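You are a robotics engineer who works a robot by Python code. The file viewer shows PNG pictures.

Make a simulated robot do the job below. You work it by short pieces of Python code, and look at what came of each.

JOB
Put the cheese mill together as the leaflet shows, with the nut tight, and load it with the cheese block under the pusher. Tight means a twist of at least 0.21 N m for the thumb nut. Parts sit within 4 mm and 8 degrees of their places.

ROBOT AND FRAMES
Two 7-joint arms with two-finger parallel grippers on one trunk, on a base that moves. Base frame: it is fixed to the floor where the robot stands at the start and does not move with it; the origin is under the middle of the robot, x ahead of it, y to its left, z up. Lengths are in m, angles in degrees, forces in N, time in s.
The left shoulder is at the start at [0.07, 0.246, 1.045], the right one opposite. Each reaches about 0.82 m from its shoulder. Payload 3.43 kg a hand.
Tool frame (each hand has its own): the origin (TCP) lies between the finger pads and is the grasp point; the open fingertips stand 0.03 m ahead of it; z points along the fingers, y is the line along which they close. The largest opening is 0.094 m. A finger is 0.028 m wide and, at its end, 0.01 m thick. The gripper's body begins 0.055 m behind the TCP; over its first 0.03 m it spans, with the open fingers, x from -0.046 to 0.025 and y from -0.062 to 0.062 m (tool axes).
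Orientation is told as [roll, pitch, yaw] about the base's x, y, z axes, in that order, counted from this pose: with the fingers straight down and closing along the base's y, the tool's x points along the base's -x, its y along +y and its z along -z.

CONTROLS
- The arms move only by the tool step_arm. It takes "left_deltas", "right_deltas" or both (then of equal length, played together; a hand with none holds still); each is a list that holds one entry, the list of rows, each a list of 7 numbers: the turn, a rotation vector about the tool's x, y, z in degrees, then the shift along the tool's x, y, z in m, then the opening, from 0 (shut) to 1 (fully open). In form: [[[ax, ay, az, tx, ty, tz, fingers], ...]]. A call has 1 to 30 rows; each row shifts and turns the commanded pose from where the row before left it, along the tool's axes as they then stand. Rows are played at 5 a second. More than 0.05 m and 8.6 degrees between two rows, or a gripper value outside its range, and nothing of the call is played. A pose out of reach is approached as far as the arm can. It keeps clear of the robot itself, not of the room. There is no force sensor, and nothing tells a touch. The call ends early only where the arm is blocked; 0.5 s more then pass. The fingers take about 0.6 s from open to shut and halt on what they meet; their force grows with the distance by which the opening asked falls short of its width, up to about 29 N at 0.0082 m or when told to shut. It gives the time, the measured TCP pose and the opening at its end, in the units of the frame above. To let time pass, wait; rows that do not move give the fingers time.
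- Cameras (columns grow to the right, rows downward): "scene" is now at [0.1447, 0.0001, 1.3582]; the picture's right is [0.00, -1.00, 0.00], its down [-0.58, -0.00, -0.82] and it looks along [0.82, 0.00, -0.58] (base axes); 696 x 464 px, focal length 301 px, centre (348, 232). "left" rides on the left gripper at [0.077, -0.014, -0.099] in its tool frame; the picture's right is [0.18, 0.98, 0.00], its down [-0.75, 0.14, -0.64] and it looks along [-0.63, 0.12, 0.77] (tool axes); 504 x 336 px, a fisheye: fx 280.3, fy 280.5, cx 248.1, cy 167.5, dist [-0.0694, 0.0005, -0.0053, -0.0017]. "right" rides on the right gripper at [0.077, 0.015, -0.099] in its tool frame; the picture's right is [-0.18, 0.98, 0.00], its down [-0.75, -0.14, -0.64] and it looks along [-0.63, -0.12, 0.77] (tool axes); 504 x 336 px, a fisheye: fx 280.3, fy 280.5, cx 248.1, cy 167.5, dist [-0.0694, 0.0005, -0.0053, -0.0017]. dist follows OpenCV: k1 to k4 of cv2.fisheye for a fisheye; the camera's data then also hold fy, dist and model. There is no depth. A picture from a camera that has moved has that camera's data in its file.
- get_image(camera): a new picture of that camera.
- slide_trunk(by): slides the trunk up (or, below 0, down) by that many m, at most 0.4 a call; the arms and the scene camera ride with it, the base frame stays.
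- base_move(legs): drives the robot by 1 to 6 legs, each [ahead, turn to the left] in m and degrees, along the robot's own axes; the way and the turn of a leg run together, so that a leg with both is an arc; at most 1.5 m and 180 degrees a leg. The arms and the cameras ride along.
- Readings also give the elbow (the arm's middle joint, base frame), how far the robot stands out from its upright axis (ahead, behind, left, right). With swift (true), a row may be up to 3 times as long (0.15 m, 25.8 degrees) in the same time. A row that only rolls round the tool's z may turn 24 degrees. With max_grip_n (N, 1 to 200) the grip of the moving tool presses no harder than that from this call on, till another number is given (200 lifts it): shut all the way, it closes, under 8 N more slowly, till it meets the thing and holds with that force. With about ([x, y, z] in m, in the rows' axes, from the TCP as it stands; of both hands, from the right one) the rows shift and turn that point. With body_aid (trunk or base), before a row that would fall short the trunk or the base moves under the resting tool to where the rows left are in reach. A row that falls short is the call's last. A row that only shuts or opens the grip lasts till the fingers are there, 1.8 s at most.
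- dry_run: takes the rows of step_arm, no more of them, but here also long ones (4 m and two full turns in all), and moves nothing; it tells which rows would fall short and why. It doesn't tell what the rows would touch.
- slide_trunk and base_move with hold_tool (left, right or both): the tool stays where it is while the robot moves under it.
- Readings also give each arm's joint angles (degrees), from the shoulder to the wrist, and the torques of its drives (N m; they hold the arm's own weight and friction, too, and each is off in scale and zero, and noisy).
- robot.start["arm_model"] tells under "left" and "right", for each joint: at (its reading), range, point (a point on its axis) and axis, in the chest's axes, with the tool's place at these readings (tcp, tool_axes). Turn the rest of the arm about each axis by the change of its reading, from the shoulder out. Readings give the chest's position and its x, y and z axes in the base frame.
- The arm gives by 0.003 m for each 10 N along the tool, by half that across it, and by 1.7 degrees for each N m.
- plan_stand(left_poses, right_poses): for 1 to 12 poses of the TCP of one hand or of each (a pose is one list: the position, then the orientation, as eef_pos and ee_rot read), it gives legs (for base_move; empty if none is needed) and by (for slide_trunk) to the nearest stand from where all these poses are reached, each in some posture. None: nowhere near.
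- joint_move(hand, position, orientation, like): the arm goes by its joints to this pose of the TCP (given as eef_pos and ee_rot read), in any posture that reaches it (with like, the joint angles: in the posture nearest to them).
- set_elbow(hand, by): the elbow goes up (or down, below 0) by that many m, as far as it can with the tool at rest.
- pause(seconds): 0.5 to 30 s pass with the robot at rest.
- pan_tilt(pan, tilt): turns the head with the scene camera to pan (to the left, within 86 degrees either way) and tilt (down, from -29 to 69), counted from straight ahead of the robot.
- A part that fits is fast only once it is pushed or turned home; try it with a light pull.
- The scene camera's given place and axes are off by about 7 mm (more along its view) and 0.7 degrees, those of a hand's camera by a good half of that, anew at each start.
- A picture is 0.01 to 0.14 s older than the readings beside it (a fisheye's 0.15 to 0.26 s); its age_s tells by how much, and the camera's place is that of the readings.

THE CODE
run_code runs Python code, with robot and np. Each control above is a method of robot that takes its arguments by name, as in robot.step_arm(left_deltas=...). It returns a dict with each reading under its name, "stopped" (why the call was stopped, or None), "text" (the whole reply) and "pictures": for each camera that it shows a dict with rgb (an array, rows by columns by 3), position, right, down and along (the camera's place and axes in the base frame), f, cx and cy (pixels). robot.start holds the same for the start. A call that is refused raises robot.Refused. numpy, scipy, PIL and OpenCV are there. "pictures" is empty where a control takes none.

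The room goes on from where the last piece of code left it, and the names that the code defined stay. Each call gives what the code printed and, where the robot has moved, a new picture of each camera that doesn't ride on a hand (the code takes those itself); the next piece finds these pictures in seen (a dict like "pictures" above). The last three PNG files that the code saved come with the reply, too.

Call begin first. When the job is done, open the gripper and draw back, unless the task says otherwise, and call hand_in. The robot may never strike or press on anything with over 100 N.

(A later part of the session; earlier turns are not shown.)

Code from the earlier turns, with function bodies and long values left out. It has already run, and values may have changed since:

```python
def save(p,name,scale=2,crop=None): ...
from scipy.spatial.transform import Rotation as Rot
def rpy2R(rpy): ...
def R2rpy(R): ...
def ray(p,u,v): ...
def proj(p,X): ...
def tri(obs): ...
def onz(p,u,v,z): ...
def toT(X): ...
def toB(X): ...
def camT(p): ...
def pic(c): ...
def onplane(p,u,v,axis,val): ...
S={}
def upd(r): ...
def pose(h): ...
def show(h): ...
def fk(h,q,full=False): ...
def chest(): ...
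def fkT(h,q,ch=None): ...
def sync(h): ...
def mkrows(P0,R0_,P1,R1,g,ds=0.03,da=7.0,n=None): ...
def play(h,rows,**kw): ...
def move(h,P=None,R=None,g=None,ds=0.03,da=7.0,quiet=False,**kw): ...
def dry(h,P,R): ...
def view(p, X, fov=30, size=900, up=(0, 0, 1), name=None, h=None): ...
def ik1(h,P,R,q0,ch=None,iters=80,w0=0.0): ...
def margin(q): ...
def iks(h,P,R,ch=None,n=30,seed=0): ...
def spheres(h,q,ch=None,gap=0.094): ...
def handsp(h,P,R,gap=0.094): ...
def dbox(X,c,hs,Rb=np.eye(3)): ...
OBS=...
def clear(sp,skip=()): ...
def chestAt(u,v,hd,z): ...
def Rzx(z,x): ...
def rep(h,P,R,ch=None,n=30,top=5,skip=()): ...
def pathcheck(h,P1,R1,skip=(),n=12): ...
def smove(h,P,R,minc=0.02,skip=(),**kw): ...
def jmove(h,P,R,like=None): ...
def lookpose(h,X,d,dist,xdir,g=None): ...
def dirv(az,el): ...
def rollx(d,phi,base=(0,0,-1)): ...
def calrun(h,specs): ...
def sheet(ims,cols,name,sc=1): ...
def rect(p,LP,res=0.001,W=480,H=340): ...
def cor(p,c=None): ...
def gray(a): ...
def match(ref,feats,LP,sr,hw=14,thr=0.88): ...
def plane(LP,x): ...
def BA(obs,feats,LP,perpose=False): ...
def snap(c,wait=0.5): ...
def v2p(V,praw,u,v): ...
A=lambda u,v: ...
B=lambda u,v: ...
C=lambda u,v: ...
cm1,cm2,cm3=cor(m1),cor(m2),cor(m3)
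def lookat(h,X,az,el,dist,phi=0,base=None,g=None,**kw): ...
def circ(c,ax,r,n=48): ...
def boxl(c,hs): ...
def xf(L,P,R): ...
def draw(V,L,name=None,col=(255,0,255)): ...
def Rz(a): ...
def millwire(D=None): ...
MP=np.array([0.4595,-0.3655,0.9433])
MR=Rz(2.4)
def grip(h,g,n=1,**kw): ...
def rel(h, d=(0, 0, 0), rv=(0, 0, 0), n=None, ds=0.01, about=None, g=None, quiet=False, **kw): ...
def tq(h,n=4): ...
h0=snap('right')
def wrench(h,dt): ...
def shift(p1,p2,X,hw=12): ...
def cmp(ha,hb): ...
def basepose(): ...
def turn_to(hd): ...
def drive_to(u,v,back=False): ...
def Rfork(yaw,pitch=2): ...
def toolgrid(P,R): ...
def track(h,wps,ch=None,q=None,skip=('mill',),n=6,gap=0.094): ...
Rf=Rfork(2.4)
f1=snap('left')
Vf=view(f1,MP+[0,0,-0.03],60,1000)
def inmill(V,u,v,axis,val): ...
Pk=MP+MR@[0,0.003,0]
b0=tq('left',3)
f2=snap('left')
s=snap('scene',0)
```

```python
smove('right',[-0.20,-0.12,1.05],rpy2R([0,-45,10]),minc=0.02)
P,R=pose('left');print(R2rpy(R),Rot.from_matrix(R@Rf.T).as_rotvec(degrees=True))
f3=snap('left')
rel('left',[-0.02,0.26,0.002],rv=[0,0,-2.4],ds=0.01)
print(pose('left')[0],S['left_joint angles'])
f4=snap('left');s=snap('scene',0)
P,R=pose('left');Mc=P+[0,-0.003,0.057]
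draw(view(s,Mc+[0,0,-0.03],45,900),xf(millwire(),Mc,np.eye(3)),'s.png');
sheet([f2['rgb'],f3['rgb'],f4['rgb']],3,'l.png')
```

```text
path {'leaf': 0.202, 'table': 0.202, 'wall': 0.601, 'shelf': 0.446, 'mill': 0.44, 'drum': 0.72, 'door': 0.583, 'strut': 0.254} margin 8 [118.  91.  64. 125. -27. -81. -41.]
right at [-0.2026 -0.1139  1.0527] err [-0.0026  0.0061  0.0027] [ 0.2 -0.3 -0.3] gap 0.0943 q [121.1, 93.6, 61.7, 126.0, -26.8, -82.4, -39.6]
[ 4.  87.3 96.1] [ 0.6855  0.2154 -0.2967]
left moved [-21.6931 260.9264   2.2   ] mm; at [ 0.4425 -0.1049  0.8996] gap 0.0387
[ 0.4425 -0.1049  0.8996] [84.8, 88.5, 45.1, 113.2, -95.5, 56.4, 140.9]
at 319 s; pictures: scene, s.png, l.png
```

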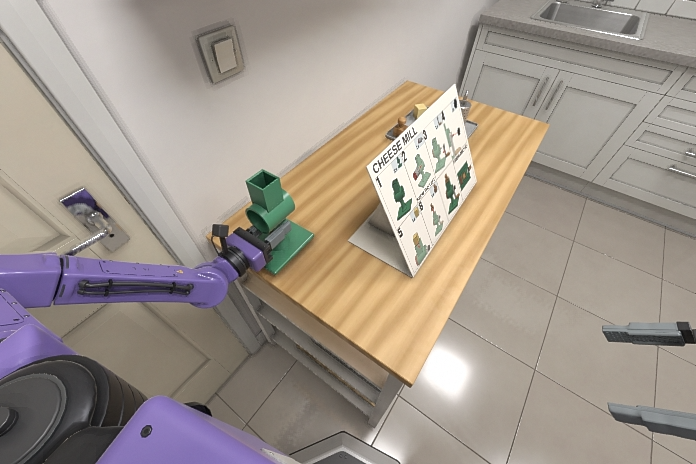

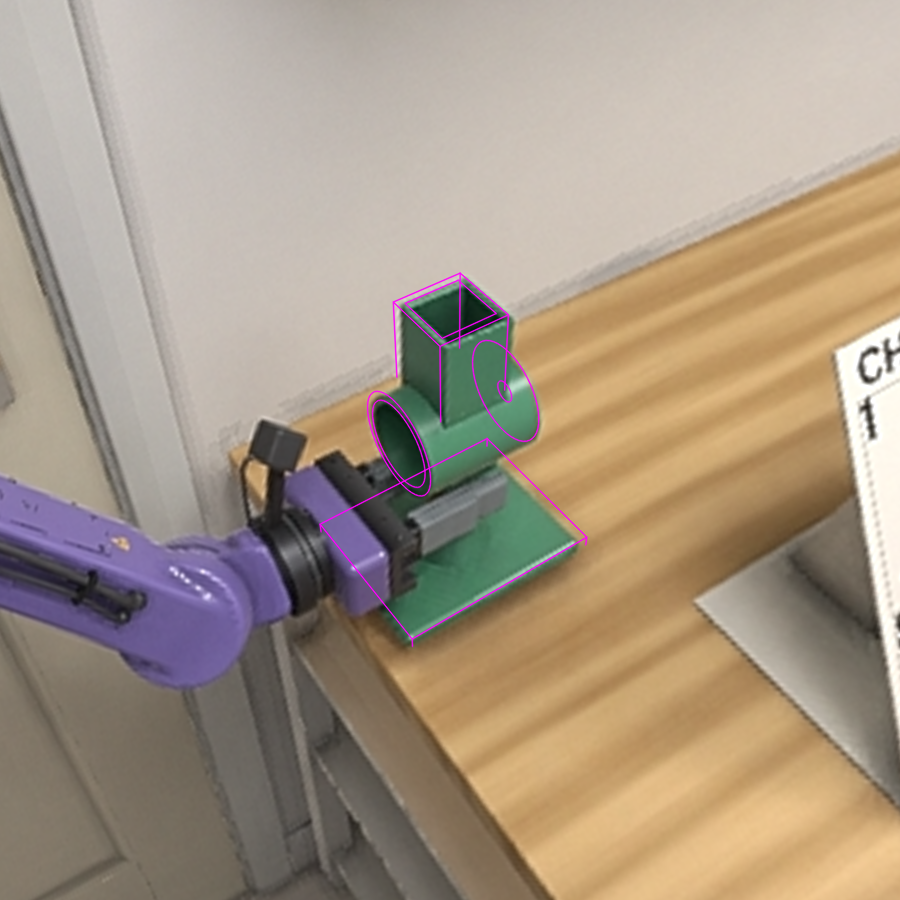

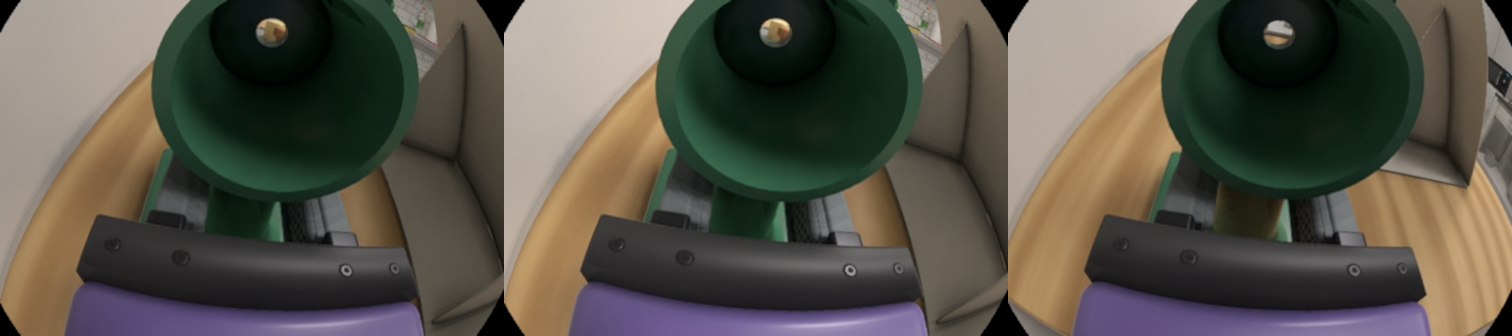

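```python
P,R=pose('left')
dry('left',[0.078,-0.103,0.900],R)
rel('left',[0.26-P[0],-0.103-P[1],0.001],ds=0.01)
P,R=pose('left');print(S['left_joint angles'])
rel('left',[0.078-P[0],-0.103-P[1],0.900-P[2]],ds=0.01)
print(pose('left')[0],S['left_joint angles'],Rot.from_matrix(pose('left')[1]@Rfork(0).T).as_rotvec(degrees=True))
upd(robot.pan_tilt(pan=0,tilt=62))
f5=snap('left');s=snap('scene',0)
P,R=pose('left');Mc=P+[0,-0.003,0.057]
draw(view(s,Mc+[0,0,-0.03],40,900),xf(millwire(),Mc,np.eye(3)),'s.png');
```

```text
every row is in reach
left moved [-187.5932    1.9243    2.4   ] mm; at [ 0.2561 -0.1028  0.9032] gap 0.0386
[77.3, 64.7, 46.8, 128.9, -80.6, 87.9, 100.1]
left moved [-178.5791   -0.0823   -4.6   ] mm; at [ 0.0775 -0.1028  0.8986] gap 0.0386
[ 0.0775 -0.1028  0.8986] [61.1, 30.8, 62.5, 121.0, -80.2, 114.9, 70.9] [0.3939 0.1716 0.003 ]
at 330 s; pictures: scene, s.png
```

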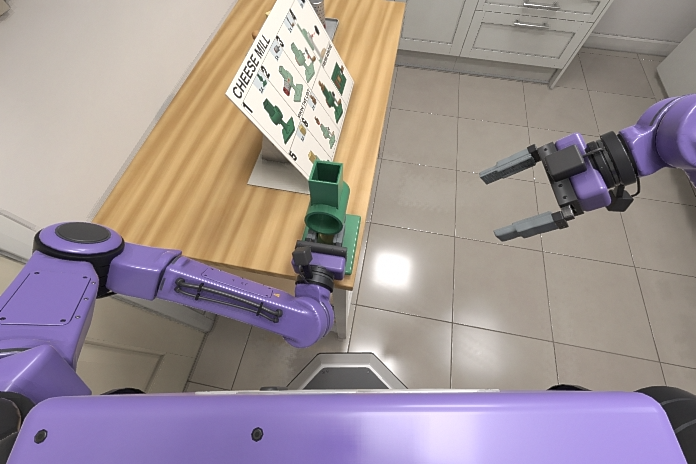

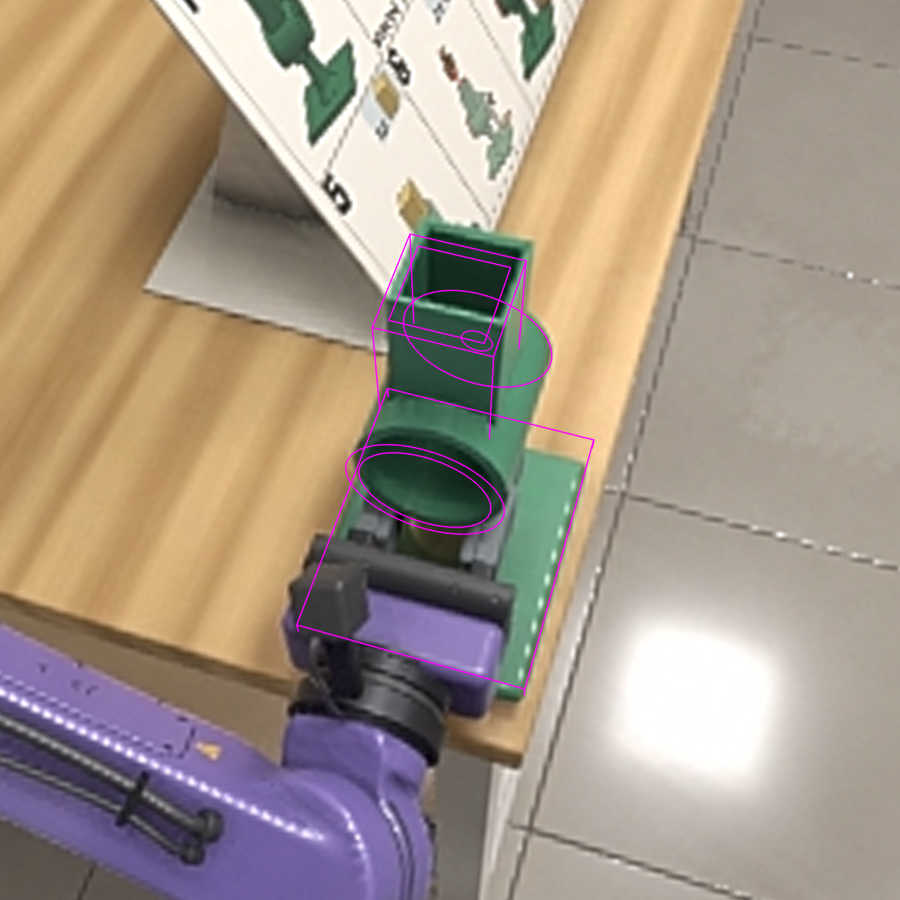

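```python
b0=tq('left',2)
for i in range(7):
    rel('left',[0,0,-0.004],n=2)
    w=wrench('left',tq('left',1)-b0);print(w,pose('left')[0])
    if w[2]<-25 or pose('left')[0][2]<0.881:break
grip('left',0.6,n=2);grip('left',1.0)
f6=snap('left');s=snap('scene',0)
P,R=pose('left');print(P);Mc=np.array([P[0],P[1]-0.003,0.9433])
draw(view(s,Mc+[0,0,-0.03],40,900),xf(millwire(),Mc,np.eye(3)),'s.png');
```

```text
left moved [ 0.423   1.7208 -2.4   ] mm; at [ 0.0779 -0.1011  0.8962] gap 0.0386
[ 0.9115 -2.2883 -5.4402  0.228   0.037  -0.1295] [ 0.0779 -0.1009  0.8961]
left moved [-2.0445  0.2643 -5.    ] mm; at [ 0.0759 -0.1006  0.8911] gap 0.0389
[-0.4856 -2.0319 -5.0486  0.1051 -0.0799  0.3029] [ 0.076  -0.1008  0.8907]
left moved [-0.1303  0.7701 -0.1   ] mm; at [ 0.0759 -0.1     0.8906] gap 0.0387
[ -0.3236  -6.7521 -11.3711   0.0942   0.0037   0.1021] [ 0.0759 -0.0998  0.8905]
left moved [ 1.3092  0.8579 -0.2   ] mm; at [ 0.0772 -0.099   0.8903] gap 0.0387
[ -4.7616  -7.8754 -21.6324  -0.0696   0.0325   0.3277] [ 0.0772 -0.099   0.8903]
left moved [0. 0. 0.] mm; at [ 0.0772 -0.099   0.8903] gap 0.0387
[ -6.5087  -8.7344 -30.1735  -0.0058   0.1136   0.2314] [ 0.0771 -0.099   0.8903]
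left gap 0.0566
left gap 0.0937
[ 0.0779 -0.1026  0.8792]
at 341 s; pictures: scene, s.png
```

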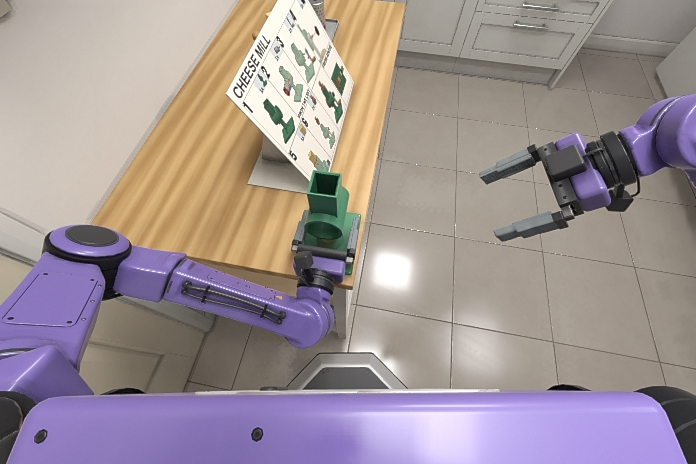

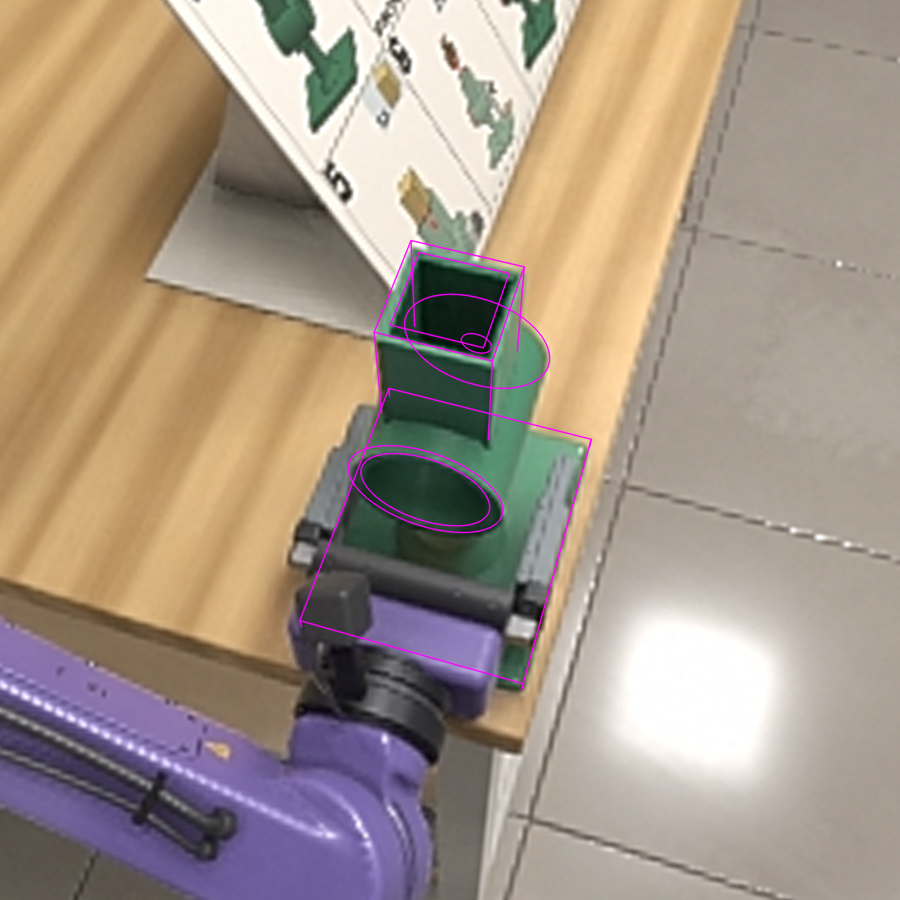

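```python
rel('left',[0,0.015,0.005],n=3)
upd(robot.base_move(legs=[[-0.18,0]]))
MP=np.array([0.078,-0.104,0.9433]);MR=Rz(0)
OBS['mill']=(MP+[0,0,-0.015],np.array([0.04,0.047,0.11]),np.eye(3))
show('left')
P,R=pose('left')
smove('left',[0.078,0.06,0.925],Rfork(0,8),minc=0.01)
k2=snap('left');draw(view(k2,MP+[0,0,-0.03],60,1000),xf(millwire(),MP,MR),'l.png');
```

```text
left moved [-0.5542 14.5541  5.8   ] mm; at [ 0.0774 -0.0881  0.885 ] gap 0.0937
left P [0.0462 0.0911 0.8839] rpy [-3.6 88.1 86.5] gap 0.0937 q [59.0, 30.4, 60.6, 119.8, -83.9, 116.8, 71.0] elb [0.3538 0.2683 1.027 ]
path {'leaf': 0.236, 'table': 0.094, 'wall': 0.175, 'shelf': 0.329, 'mill': 0.087, 'drum': 0.898, 'door': 0.127, 'strut': 0.337} margin 16 [ 69.  39.  64. 128. -65. 106.  75.]
left at [0.0783 0.0578 0.9248] err [ 0.0003 -0.0022 -0.0002] [0.2 0.  0. ] gap 0.0937 q [69.3, 38.7, 63.3, 128.3, -64.9, 106.1, 74.6]
at 345 s; pictures: scene, l.png
```

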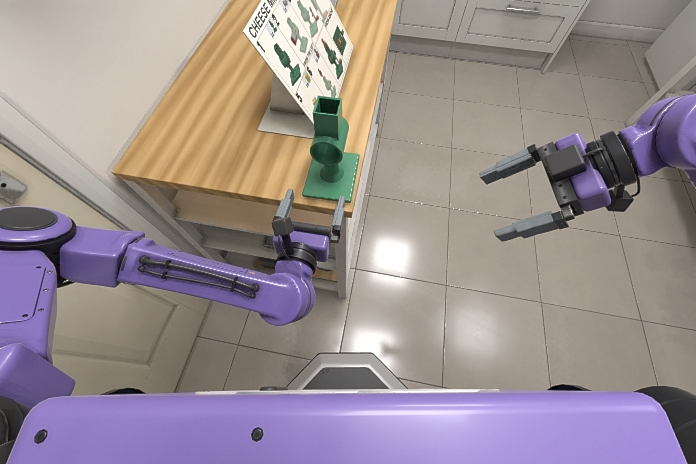

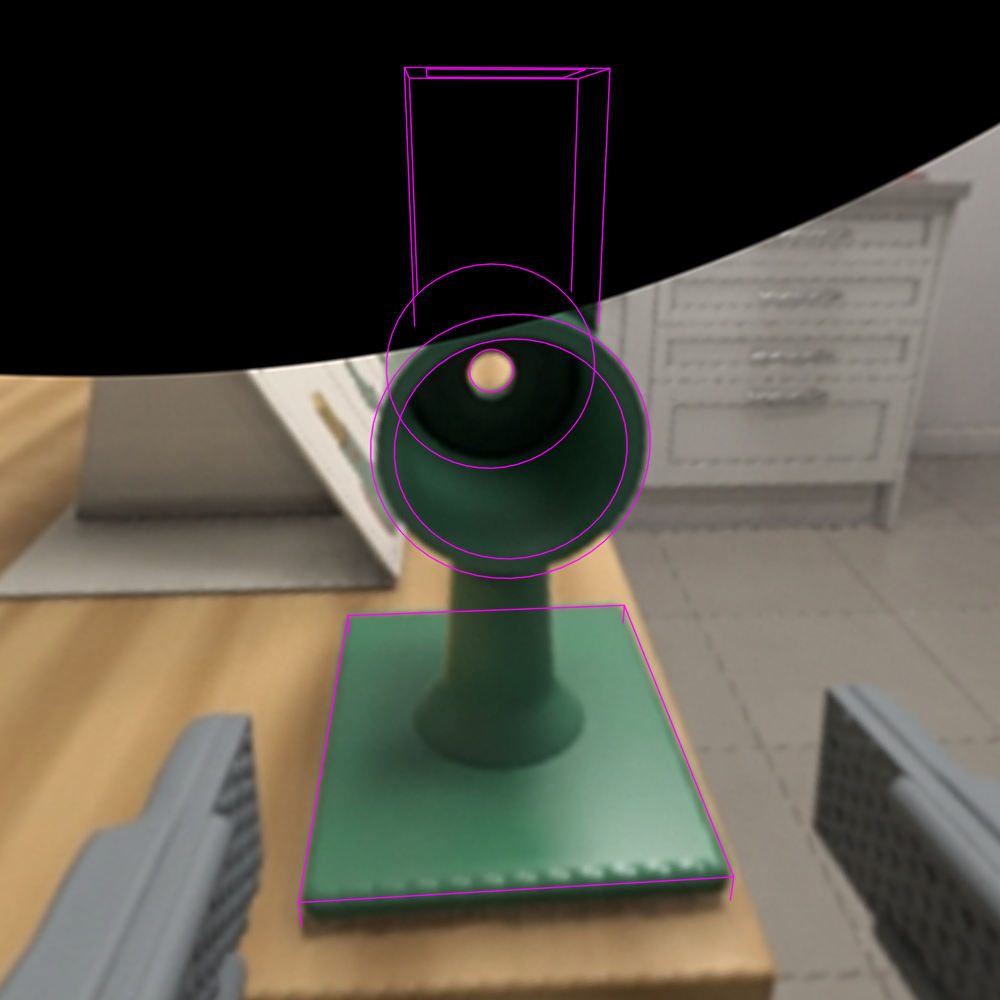

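```python
MP=np.array([0.078,-0.106,0.9433])
upd(robot.slide_trunk(by=0.06))
c,Cc=chest();print(c)
RL=Rzx([0,-1,0],[0,0,1]);RR=Rzx([0,1,0],[0,0,1])
smove('left',c+Cc@[0.42,0.17,-0.15],Cc@Rzx([0.7,-0.7,0],[0,0,1]))
smove('left',c+Cc@[0.36,0.10,-0.06],Cc@Rzx([0.2,-1,0],[0,0,1]))
smove('right',c+Cc@[0.45,-0.27,-0.06],Cc@rpy2R([0,-20,0]))
print(S['stands out'])
drive_to(-0.68,0.45);drive_to(-0.68,-0.66);drive_to(-0.42,-0.66);turn_to(0)
upd(robot.pan_tilt(pan=-10,tilt=50));print(basepose())
```

```text
[-0.0607  0.4862  1.2319]
path {'leaf': 0.24, 'table': 0.164, 'wall': 0.081, 'shelf': 0.26, 'mill': 0.087, 'drum': 0.896, 'door': 0.122, 'strut': 0.333} margin 2 [  91.   92.   54.  141. -102.   26.  152.]
left at [0.1797 0.1017 1.0822] err [0.0009 0.0001 0.0004] [ 0.2  0.1 -0.4] gap 0.0937 q [92.6, 92.8, 53.2, 140.8, -102.3, 25.6, 153.1]
ik fails at 0.25
Traceback (most recent call last):
  File "code55", line 7, in <module>
    smove('left',c+Cc@[0.36,0.10,-0.06],Cc@Rzx([0.2,-1,0],[0,0,1]))
    ~~~~~^^^^^^^^^^^^^^^^^^^^^^^^^^^^^^^^^^^^^^^^^^^^^^^^^^^^^^^^^^
  File "code13", line 17, in smove
    if c is None or c<minc: raise Exception('path not clear')
                            ^^^^^^^^^^^^^^^^^^^^^^^^^^^^^^^^^
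Exception: path not clear
at 348 s; pictures: scene
```

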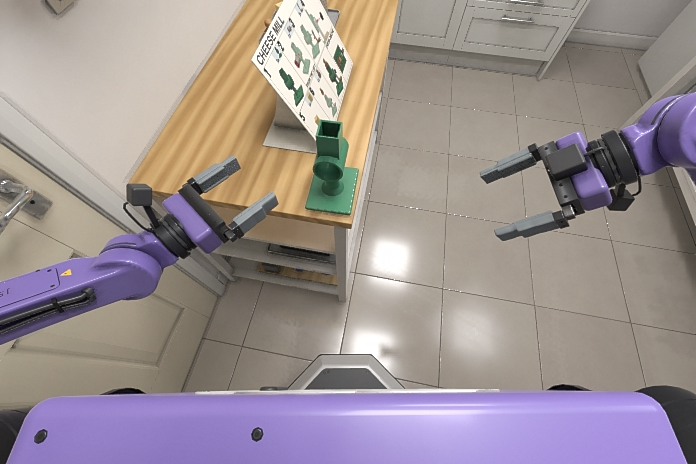

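```python
def roll(R,a): return R@Rot.from_euler('z',a,degrees=True).as_matrix()
for ub,zc in[(-0.33,1.2),(-0.36,1.1)]:
    ch=chestAt(ub,-0.106,0,zc);print('----',ub,zc)
    print('L home');rep('left',MP+[0,0.07,0],RL,ch,n=30,top=5,skip=('mill',))
    print('L out');rep('left',MP+[0,0.19,0],RL,ch,n=30,top=4,skip=('mill',))
    print('R');rep('right',MP+[0,-0.09,0],RR,ch,n=30,top=5,skip=('mill',))
show('left');show('right')
```

```text
---- -0.33 1.2
L home
[ 91.  49.  42. 106.  54. -60.  41.] m 38 ('table', 0.089) elb [-0.06  0.35  1.18]
[103.  36.  24. 106.  78. -72.  34.] m 38 ('table', 0.089) elb [-0.02  0.3   1.23]
[ 86.  52.  49. 106.  47. -57.  45.] m 38 ('table', 0.089) elb [-0.07  0.36  1.17]
[110.  15.   7. 106. 106. -94.  35.] m 38 ('table', 0.089) elb [0.01 0.21 1.27]
[110.  15.   8. 106. 105. -94.  34.] m 38 ('table', 0.089) elb [0.01 0.21 1.27]
L out
[ 95.  65.  39. 101.  43. -76.  58.] m 43 ('table', 0.133) elb [-0.12  0.39  1.19]
[110.  45.  11. 101.  72. -89.  46.] m 43 ('table', 0.133) elb [-0.05  0.34  1.24]
[ 70.  71.  70. 101.  27. -73.  68.] m 43 ('table', 0.133) elb [-0.15  0.41  1.15]
[112.  35.   2. 101.  86. -98.  44.] m 43 ('table', 0.133) elb [-0.03  0.3   1.26]
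R
[105.  37.  22. 106.  77. -75.  36.] m 38 ('leaf', 0.012) elb [-0.02 -0.52  1.23]
[ 93.  52.  41. 106.  52. -62.  44.] m 38 ('leaf', 0.011) elb [-0.07 -0.57  1.19]
[ 88.  55.  47. 106.  47. -60.  47.] m 38 ('leaf', 0.011) elb [-0.08 -0.58  1.17]
[110.  18.   6. 106. 102. -95.  36.] m 38 ('leaf', 0.011) elb [ 0.01 -0.44  1.27]
[110.  18.   6. 106. 103. -96.  36.] m 38 ('leaf', 0.011) elb [ 0.01 -0.44  1.27]
---- -0.36 1.1
L home
[115.  47.  32. 112.  63. -61.  49.] m 32 ('table', 0.089) elb [-0.09  0.34  1.16]
[123.  35.  20. 112.  81. -73.  45.] m 32 ('table', 0.089) elb [-0.07  0.3   1.21]
[ 99.  58.  53. 112.  41. -52.  60.] m 32 ('table', 0.089) elb [-0.12  0.37  1.11]
[126.  23.  11. 112.  97. -86.  45.] m 32 ('table', 0.089) elb [-0.06  0.25  1.24]
[127.  19.   9. 112. 101. -90.  45.] m 32 ('table', 0.089) elb [-0.05  0.23  1.24]
L out
[124.  61.  21. 107.  52. -77.  66.] m 37 ('table', 0.133) elb [-0.15  0.39  1.16]
[130.  44.   5. 107.  74. -90.  58.] m 37 ('table', 0.133) elb [-0.11  0.34  1.21]
[ 65.  77.  92. 107.  19. -71.  87.] m 37 ('table', 0.133) elb [-0.2   0.42  1.06]
[130.  43.   4. 107.  76. -91.  57.] m 37 ('table', 0.133) elb [-0.11  0.34  1.22]
R
[116.  50.  30. 112.  61. -64.  52.] m 32 ('leaf', 0.011) elb [-0.1  -0.56  1.17]
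[124.  37.  17. 112.  80. -76.  47.] m 32 ('leaf', 0.011) elb [-0.08 -0.52  1.21]
[ 96.  62.  57. 112.  35. -54.  65.] m 32 ('leaf', 0.011) elb [-0.13 -0.6   1.1 ]
[127.  26.   9. 112.  93. -86.  46.] m 32 ('leaf', 0.011) elb [-0.06 -0.47  1.23]
[128.  22.   7. 112.  99. -91.  47.] m 32 ('leaf', 0.011) elb [-0.06 -0.46  1.24]
left P [0.1797 0.1017 1.0822] rpy [ 67.4  89.8 121.9] gap 0.0937 q [92.6, 92.8, 53.2, 140.8, -102.3, 25.6, 153.1] elb [0.4802 0.5    1.211 ]
right P [-0.2365  0.07    1.1131] rpy [ -0.2 -45.4   9.9] gap 0.0943 q [121.3, 93.5, 62.2, 125.9, -26.2, -83.0, -39.1] elb [-0.5752  0.3108  1.2235]
at 348 s; pictures: none, as the robot has not moved
```

```python
print(S['stands out'])
drive_to(-0.70,0.42);drive_to(-0.72,-0.66);turn_to(0)
c,Cc=chest()
Pl=c+Cc@[0.40,0.14,-0.05]
ql=ik1('left',Pl,RL,[100,50,40,110,55,-60,45]);print(ql)
jmove('left',Pl,RL,ql)
smove('right',c+Cc@[0.45,-0.27,-0.08],rpy2R([0,-20,0]))
drive_to(-0.285,-0.66);turn_to(0)
upd(robot.pan_tilt(pan=-10,tilt=50));print(basepose(),chest()[0])
```

```text
[0.482, 0.272, 0.605, 0.604]
base [  -0.702    0.421 -174.5  ]
base [ -0.709  -0.652 -90.3  ]
[144.5607  73.6892  22.0654 124.8942  35.5908 -58.8657  80.3155]
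code57:7: UserWarning: Gimbal lock detected. Setting third angle to zero since it is not possible to uniquely determine all angles.
  jmove('left',Pl,RL,ql)
left at [-0.3086 -0.5101  1.1817] err [0.0007 0.0007 0.0007] [ 0.3 -0.   0.1] q [145.2, 73.7, 21.5, 125.1, 35.4, -58.6, 80.4]
path {'leaf': 0.504, 'table': 0.379, 'wall': 0.866, 'shelf': 0.613, 'mill': 0.77, 'drum': 0.496, 'door': 1.276, 'strut': 0.564} margin 11 [ 129.   74.   67.  128.  -58. -100.   83.]
right at [-0.2576 -0.9187  1.15  ] err [ 0.0031  0.0023 -0.0009] [ 0.1 -0.4 -0.3] gap 0.0943 q [129.1, 72.8, 67.0, 127.1, -58.1, -99.4, 83.6]
base [-0.279 -0.666 -2.   ]
(np.float64(-0.2775174682546806), np.float64(-0.6581276888366818), 0.0) [-0.2759 -0.6633  1.2282]
at 384 s; pictures: scene
```

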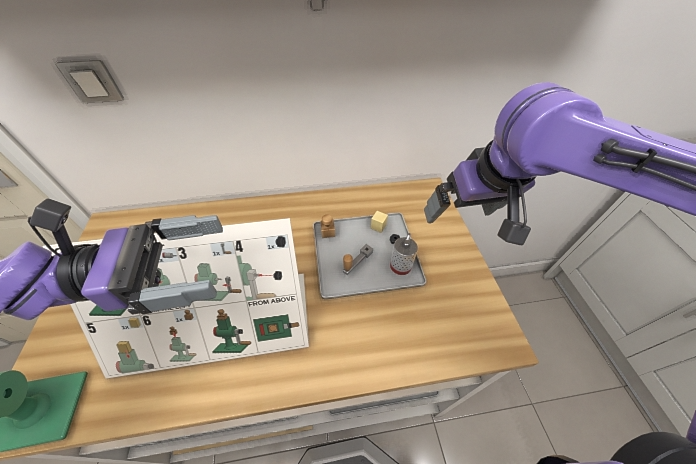

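```python
import warnings;warnings.filterwarnings('ignore')
# drum frame: origin at the centre of the closed end, +z toward the shaft tip, x/y normal to the square's flats
def drumwire(sq=True):
    z=[0,0,1];L=[circ([0,0,0],z,0.0288),circ([0,0,-0.087],z,0.0288),circ([0,0,-0.075],z,0.0288),circ([0,0,0],z,0.0068),circ([0,0,0.014],z,0.0068),circ([0,0,0.0495],z,0.0035),circ([0,0,0.032],z,0.0035)]
    if sq:L+=boxl([0,0,0.023],[0.0045,0.0045,0.009])
    return L
DP=np.array([0.2772,-0.9004,0.9092]);DR=Rz(-26.6)
Rd=rpy2R([0,0,-26.6])
upd(robot.slide_trunk(by=-0.03))
smove('right',DP+[0,0,0.13],Rd)
d1=snap('right')
smove('right',DP+[0,0,0.055],Rd,skip=('drum',),ds=0.015)
d2=snap('right')
sheet([draw(view(p_,DP+[0,0,0.0],35,800),xf(drumwire(),DP,DR))['rgb'] for p_ in(d1,d2)],2,'a.png')
view(d2,DP+[0,0,0.028],18,900,name='b.png');
```

```text
path {'leaf': 0.19, 'table': 0.19, 'wall': 0.288, 'shelf': 0.095, 'mill': 0.686, 'drum': 0.045, 'door': 0.987, 'strut': 0.274} margin 19 [114.  44.  62.  90. -44. -95.  96.]
right at [ 0.2764 -0.9015  1.0393] err [-0.0008 -0.0011  0.0001] [0.  0.1 0. ] gap 0.0943 q [115.1, 43.8, 60.7, 89.8, -43.0, -95.1, 95.0]
path {'leaf': 0.18, 'table': 0.115, 'wall': 0.288, 'shelf': 0.1, 'mill': 0.679, 'door': 0.987, 'strut': 0.263} margin 54 [107.  43.  59.  89. -52. -85.  92.]
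right at [ 0.2764 -0.9009  0.9651] err [-0.0008 -0.0005  0.0009] [0.  0.1 0. ] gap 0.0943 q [106.2, 43.6, 60.6, 89.6, -52.6, -86.1, 92.9]
at 391 s; pictures: scene, a.png, b.png
```

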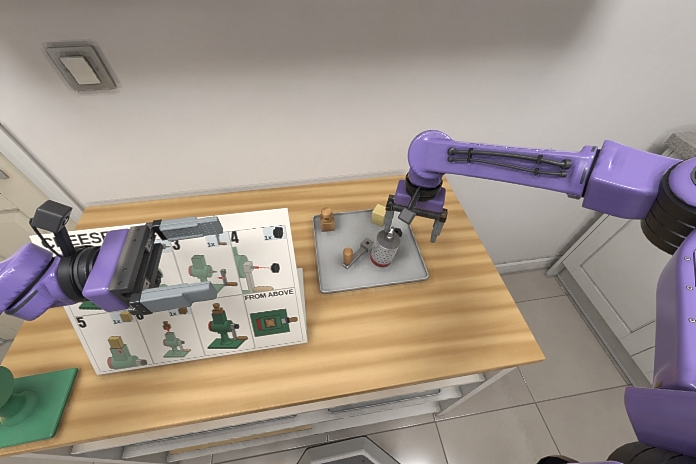

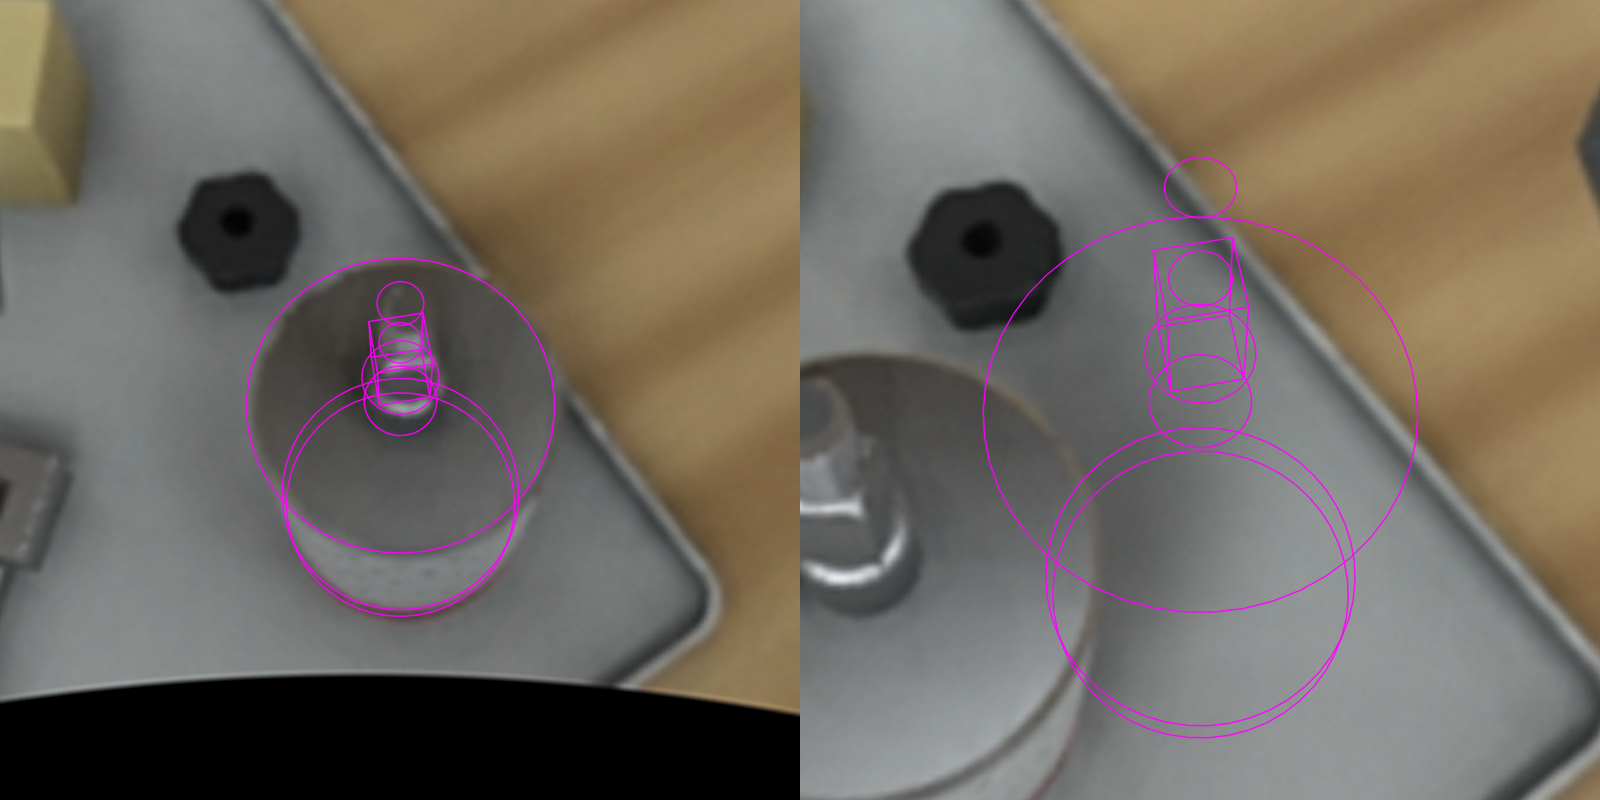

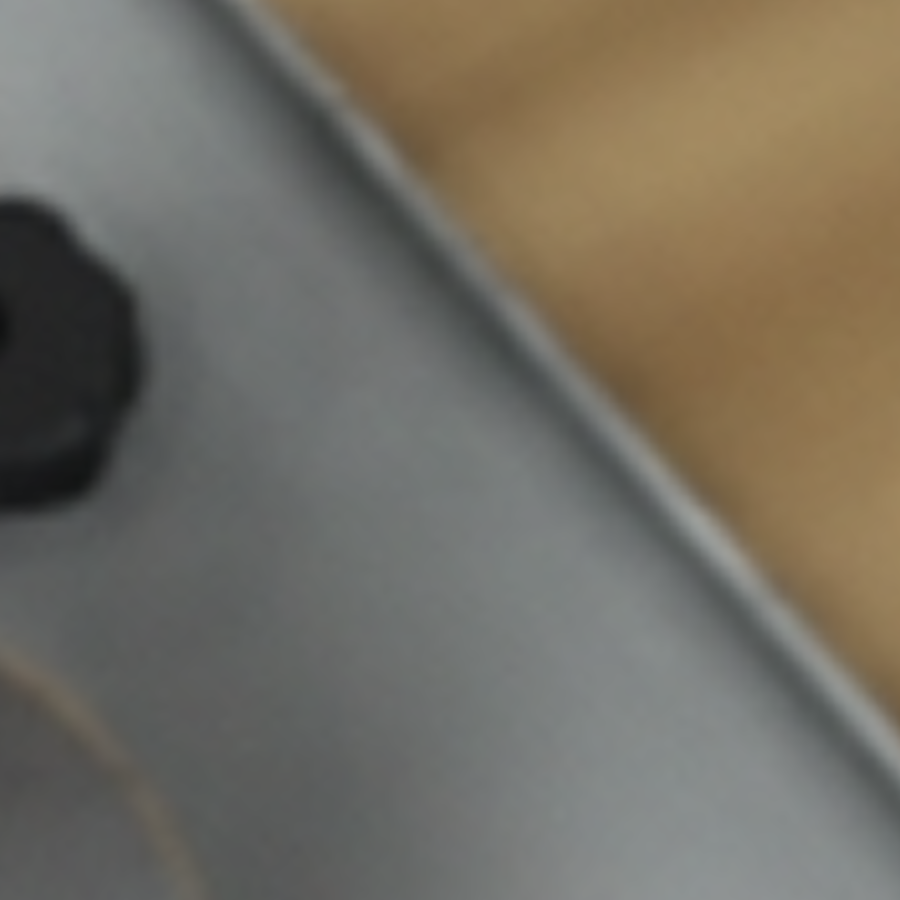

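```python
d3=snap('right');s=snap('scene',0)
sheet([d1['rgb'][::-1,::-1],d2['rgb'][::-1,::-1],d3['rgb'][::-1,::-1]],2,'a.png',1.6)
draw(view(s,DP+[0.02,0.03,-0.02],28,1000),xf(drumwire(),DP,DR),'s.png');show('right')
```

```text
right P [ 0.2764 -0.9009  0.9651] rpy [ -0.    0.1 -26.6] gap 0.0943 q [106.2, 43.6, 60.6, 89.6, -52.6, -86.1, 92.9] elb [ 0.0144 -1.0893  1.2471]
at 391 s; pictures: scene, a.png, s.png
```

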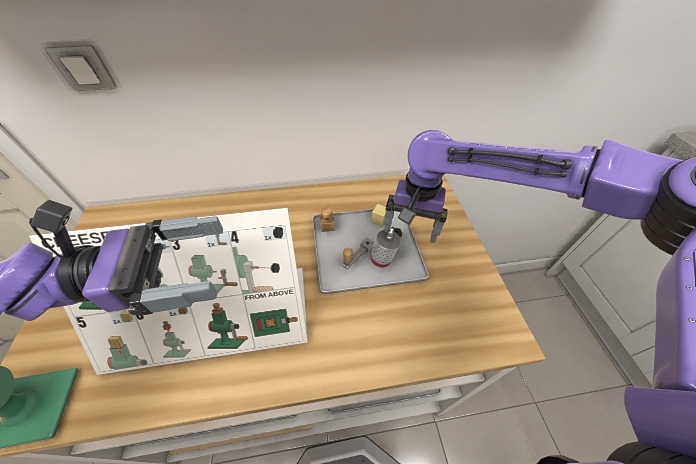

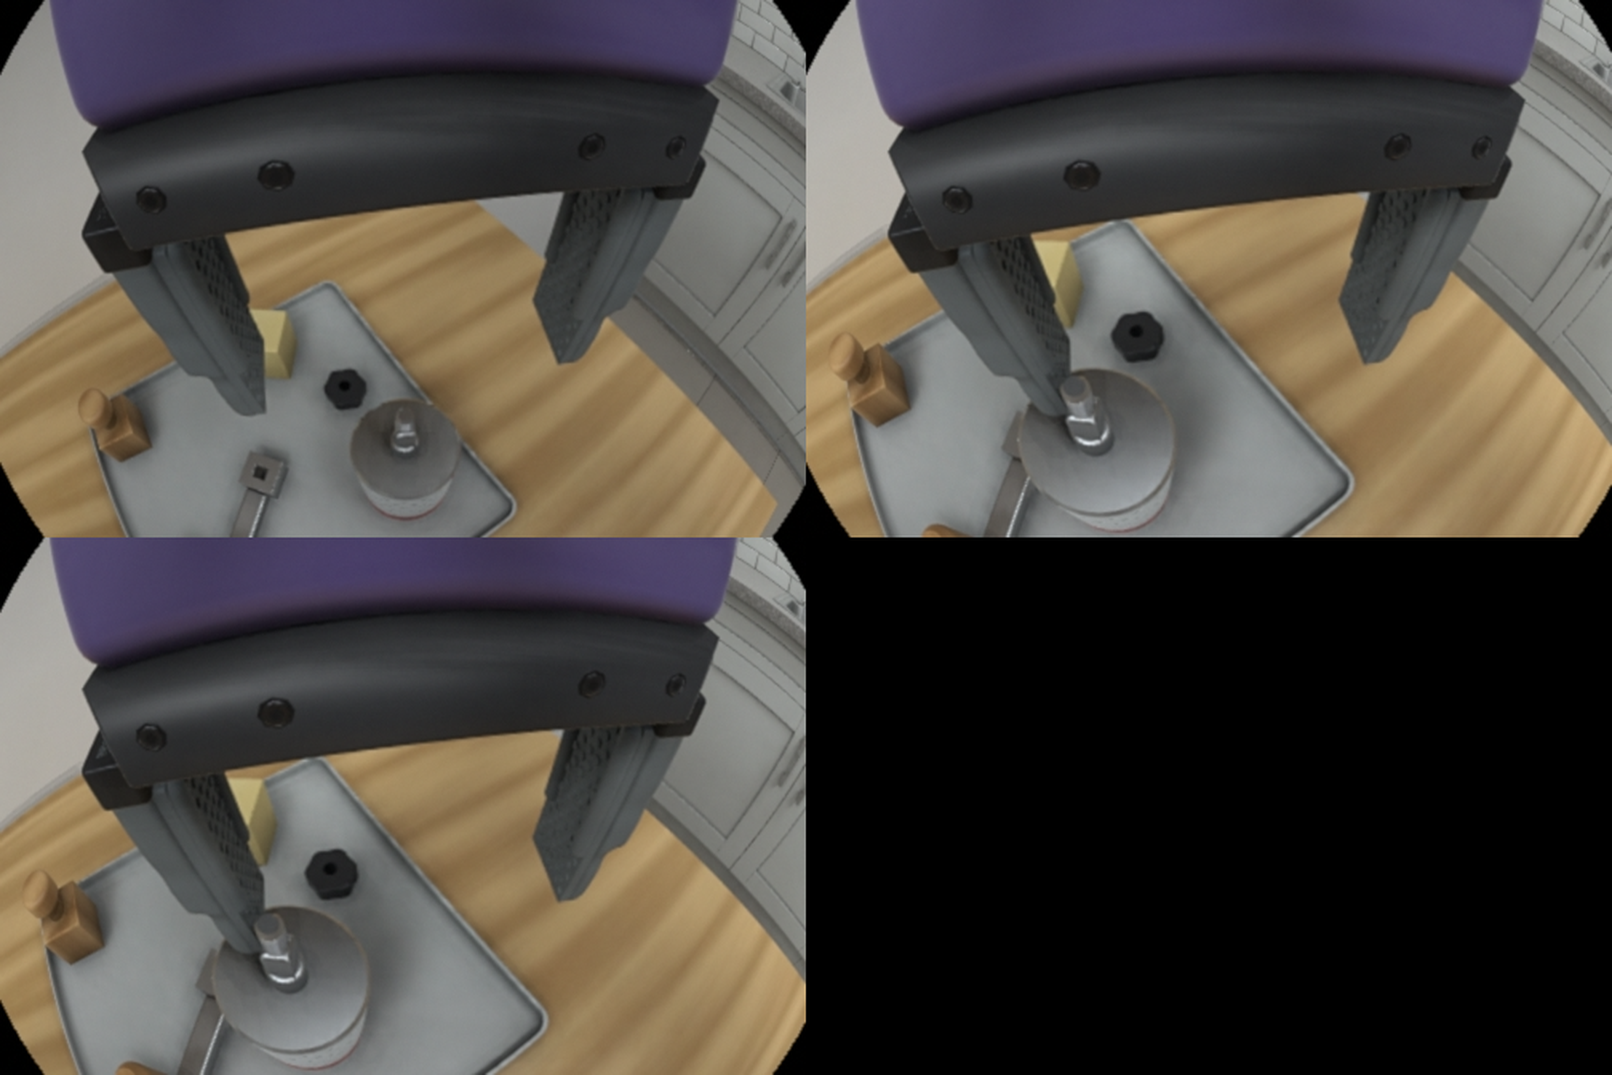

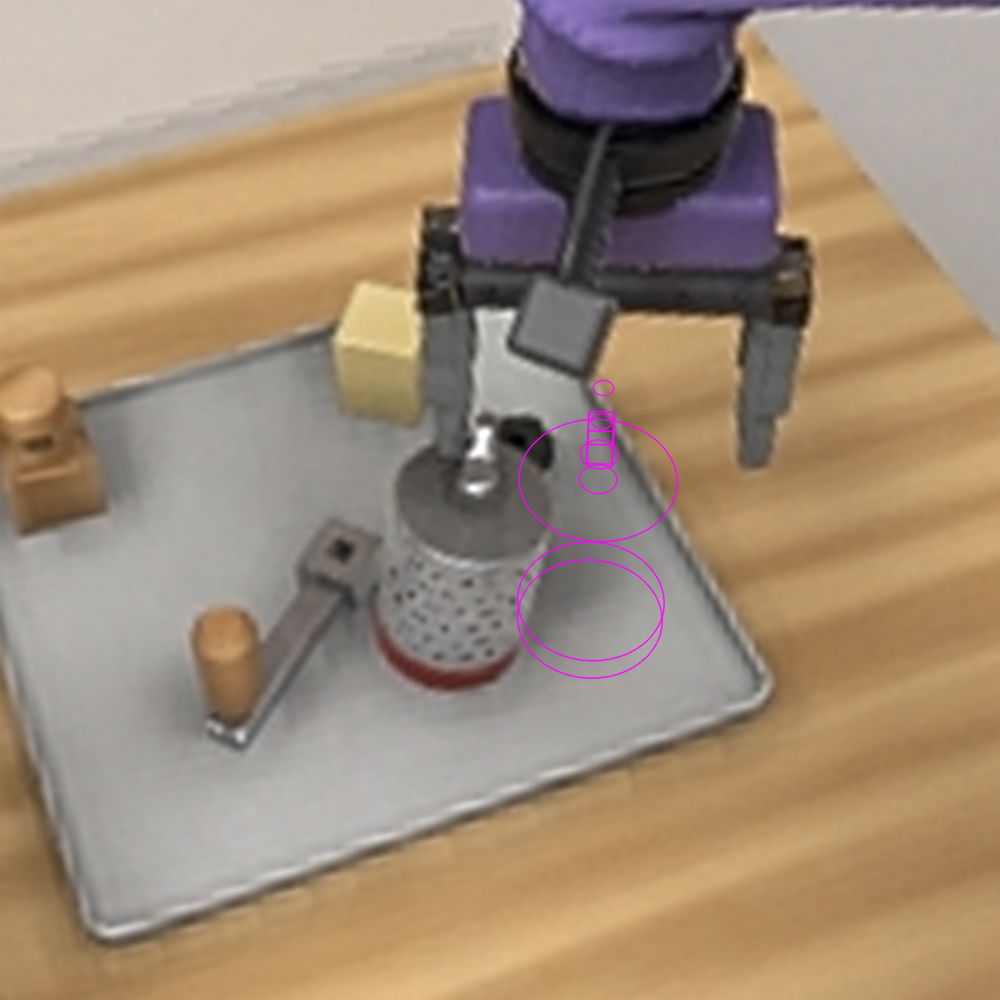

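```python
Vs=view(s,DP+[0.02,0.03,-0.02],28,1000)
Vd=view(d3,DP+[0.0,0.045,-0.01],45,1000,name='r.png')
print(onz(Vs,447,630,0.822),onz(Vs,472,503,0.909),onz(Vs,487,420,0.958))
```

```text
[ 0.2947 -0.8463  0.822 ] [ 0.2855 -0.8542  0.909 ] [ 0.2805 -0.8581  0.958 ]
at 391 s; pictures: r.png
```

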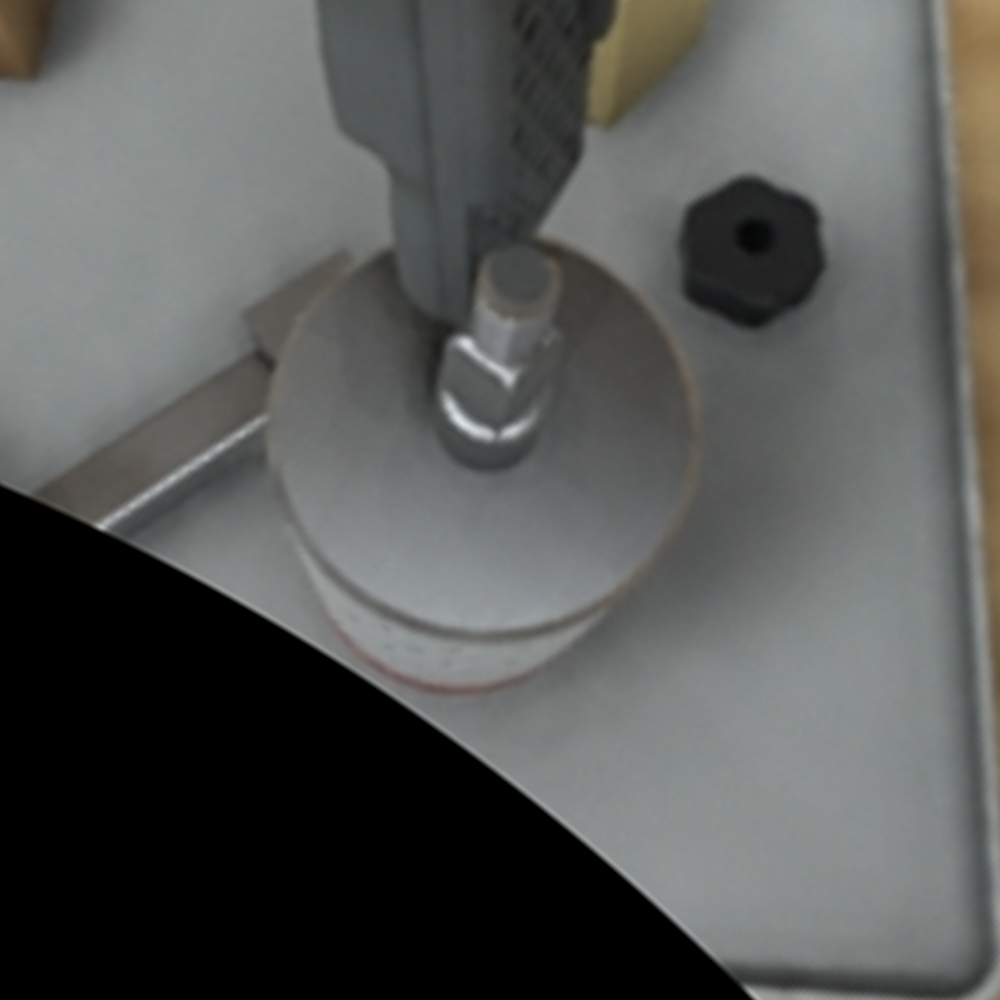

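```python
rel('right',[0.0112,0.0224,0],n=10)
rel('right',[0.005,0.025,0],n=3)
d4=snap('right',1.0);s=snap('scene',0)
Vs=view(s,[0.293,-0.847,0.89],22,800);Vd=view(d4,[0.293,-0.847,0.909],40,800)
sheet([Vs['rgb'],Vd['rgb']],2,'a.png')
```

```text
right moved [10.4729 22.3678  0.1   ] mm; at [ 0.2869 -0.8786  0.9652] gap 0.0943
right moved [ 5.9503 24.5372 -0.4   ] mm; at [ 0.2929 -0.854   0.9648] gap 0.0943
at 396 s; pictures: scene, a.png
```

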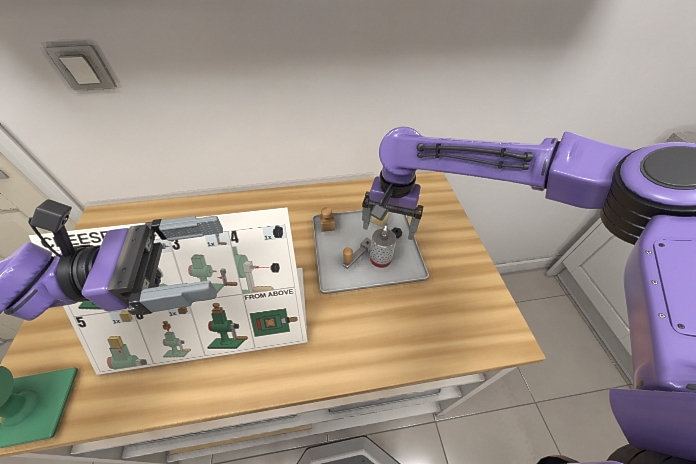

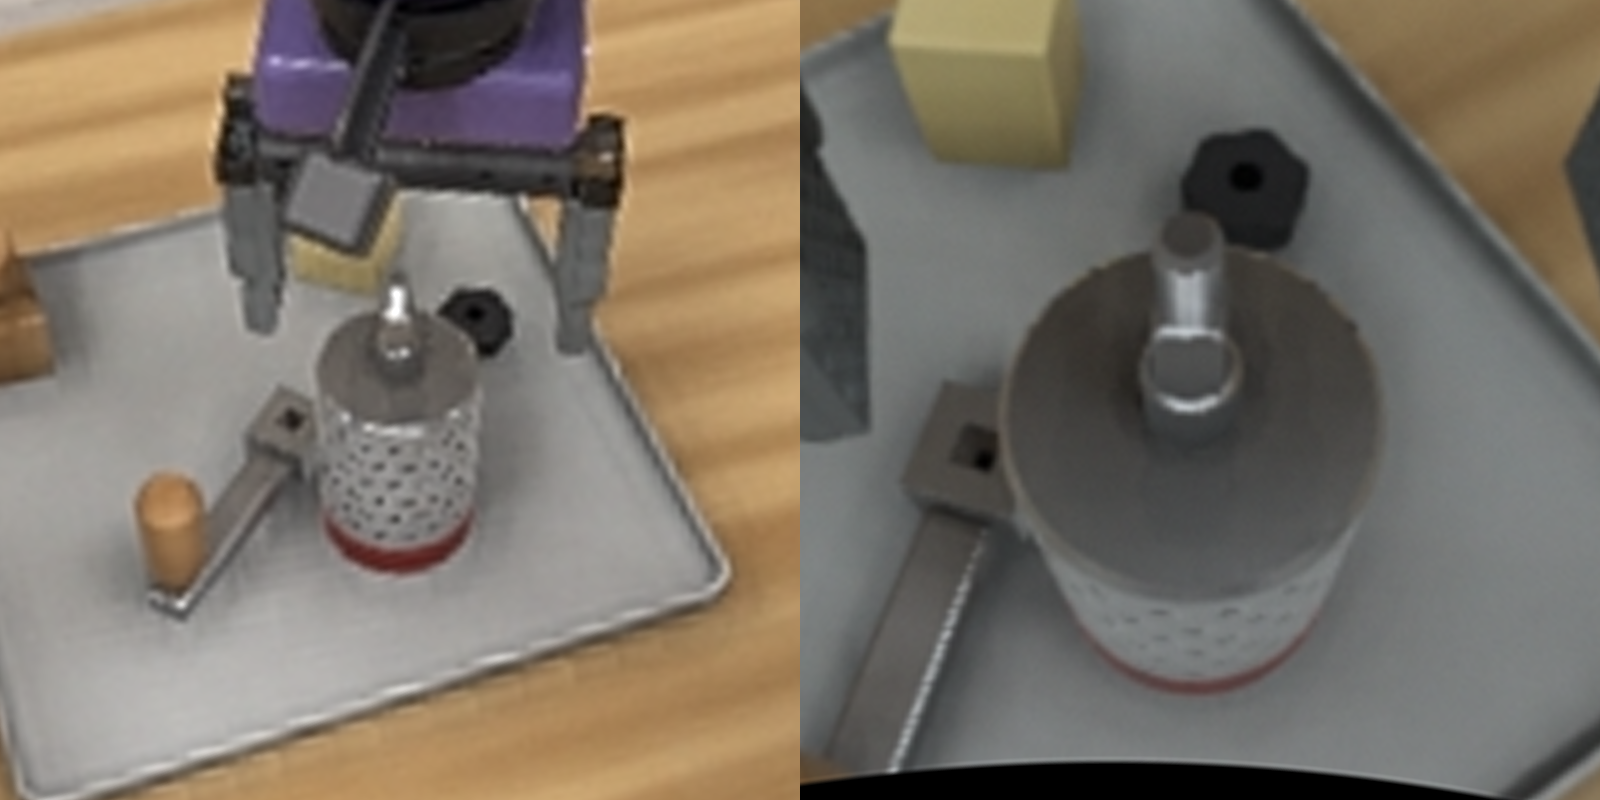

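```python
def fitcirc(X):
    A_=np.c_[2*X,np.ones(len(X))];b_=(X**2).sum(1);s_=np.linalg.lstsq(A_,b_,rcond=None)[0];return s_[:2],np.sqrt(s_[2]+s_[:2]@s_[:2])
X=np.array([onz(Vd,*a_,0.9092)[:2] for a_ in[(201,410),(583,410),(392,600),(250,295),(530,295),(255,545),(525,548)]])
cc,rr_=fitcirc(X);print(cc,rr_,onz(Vd,388,236,0.9587))
e=onz(Vd,425,334,0.941)-onz(Vd,357,334,0.941);print(e,np.degrees(np.arctan2(e[0],-e[1])))
DP=np.r_[cc,0.9092];sqa=np.degrees(np.arctan2(e[0],-e[1]));DR=Rz(sqa);Rd=rpy2R([0,0,sqa])
move('right',DP+[0,0,0.04],Rd,ds=0.01)
d5=snap('right')
sheet([draw(view(d5,DP+[0,0,0.01],40,800),xf(drumwire(),DP,DR))['rgb'],view(d5,DP+[0,0,0.028],18,800)['rgb']],2,'a.png')
```

```text
[ 0.2927 -0.8452] 0.028965354560027006 [ 0.2922 -0.8449  0.9587]
[-0.0047 -0.0069  0.    ] -34.39407729851405
right at [ 0.2924 -0.8444  0.9482] err [-0.0003  0.0008 -0.001 ] [-0.2 -0.2 -0.1] gap 0.0943 q [104.1, 33.0, 59.8, 83.2, -51.3, -82.6, 102.8]
at 397 s; pictures: scene, a.png
```

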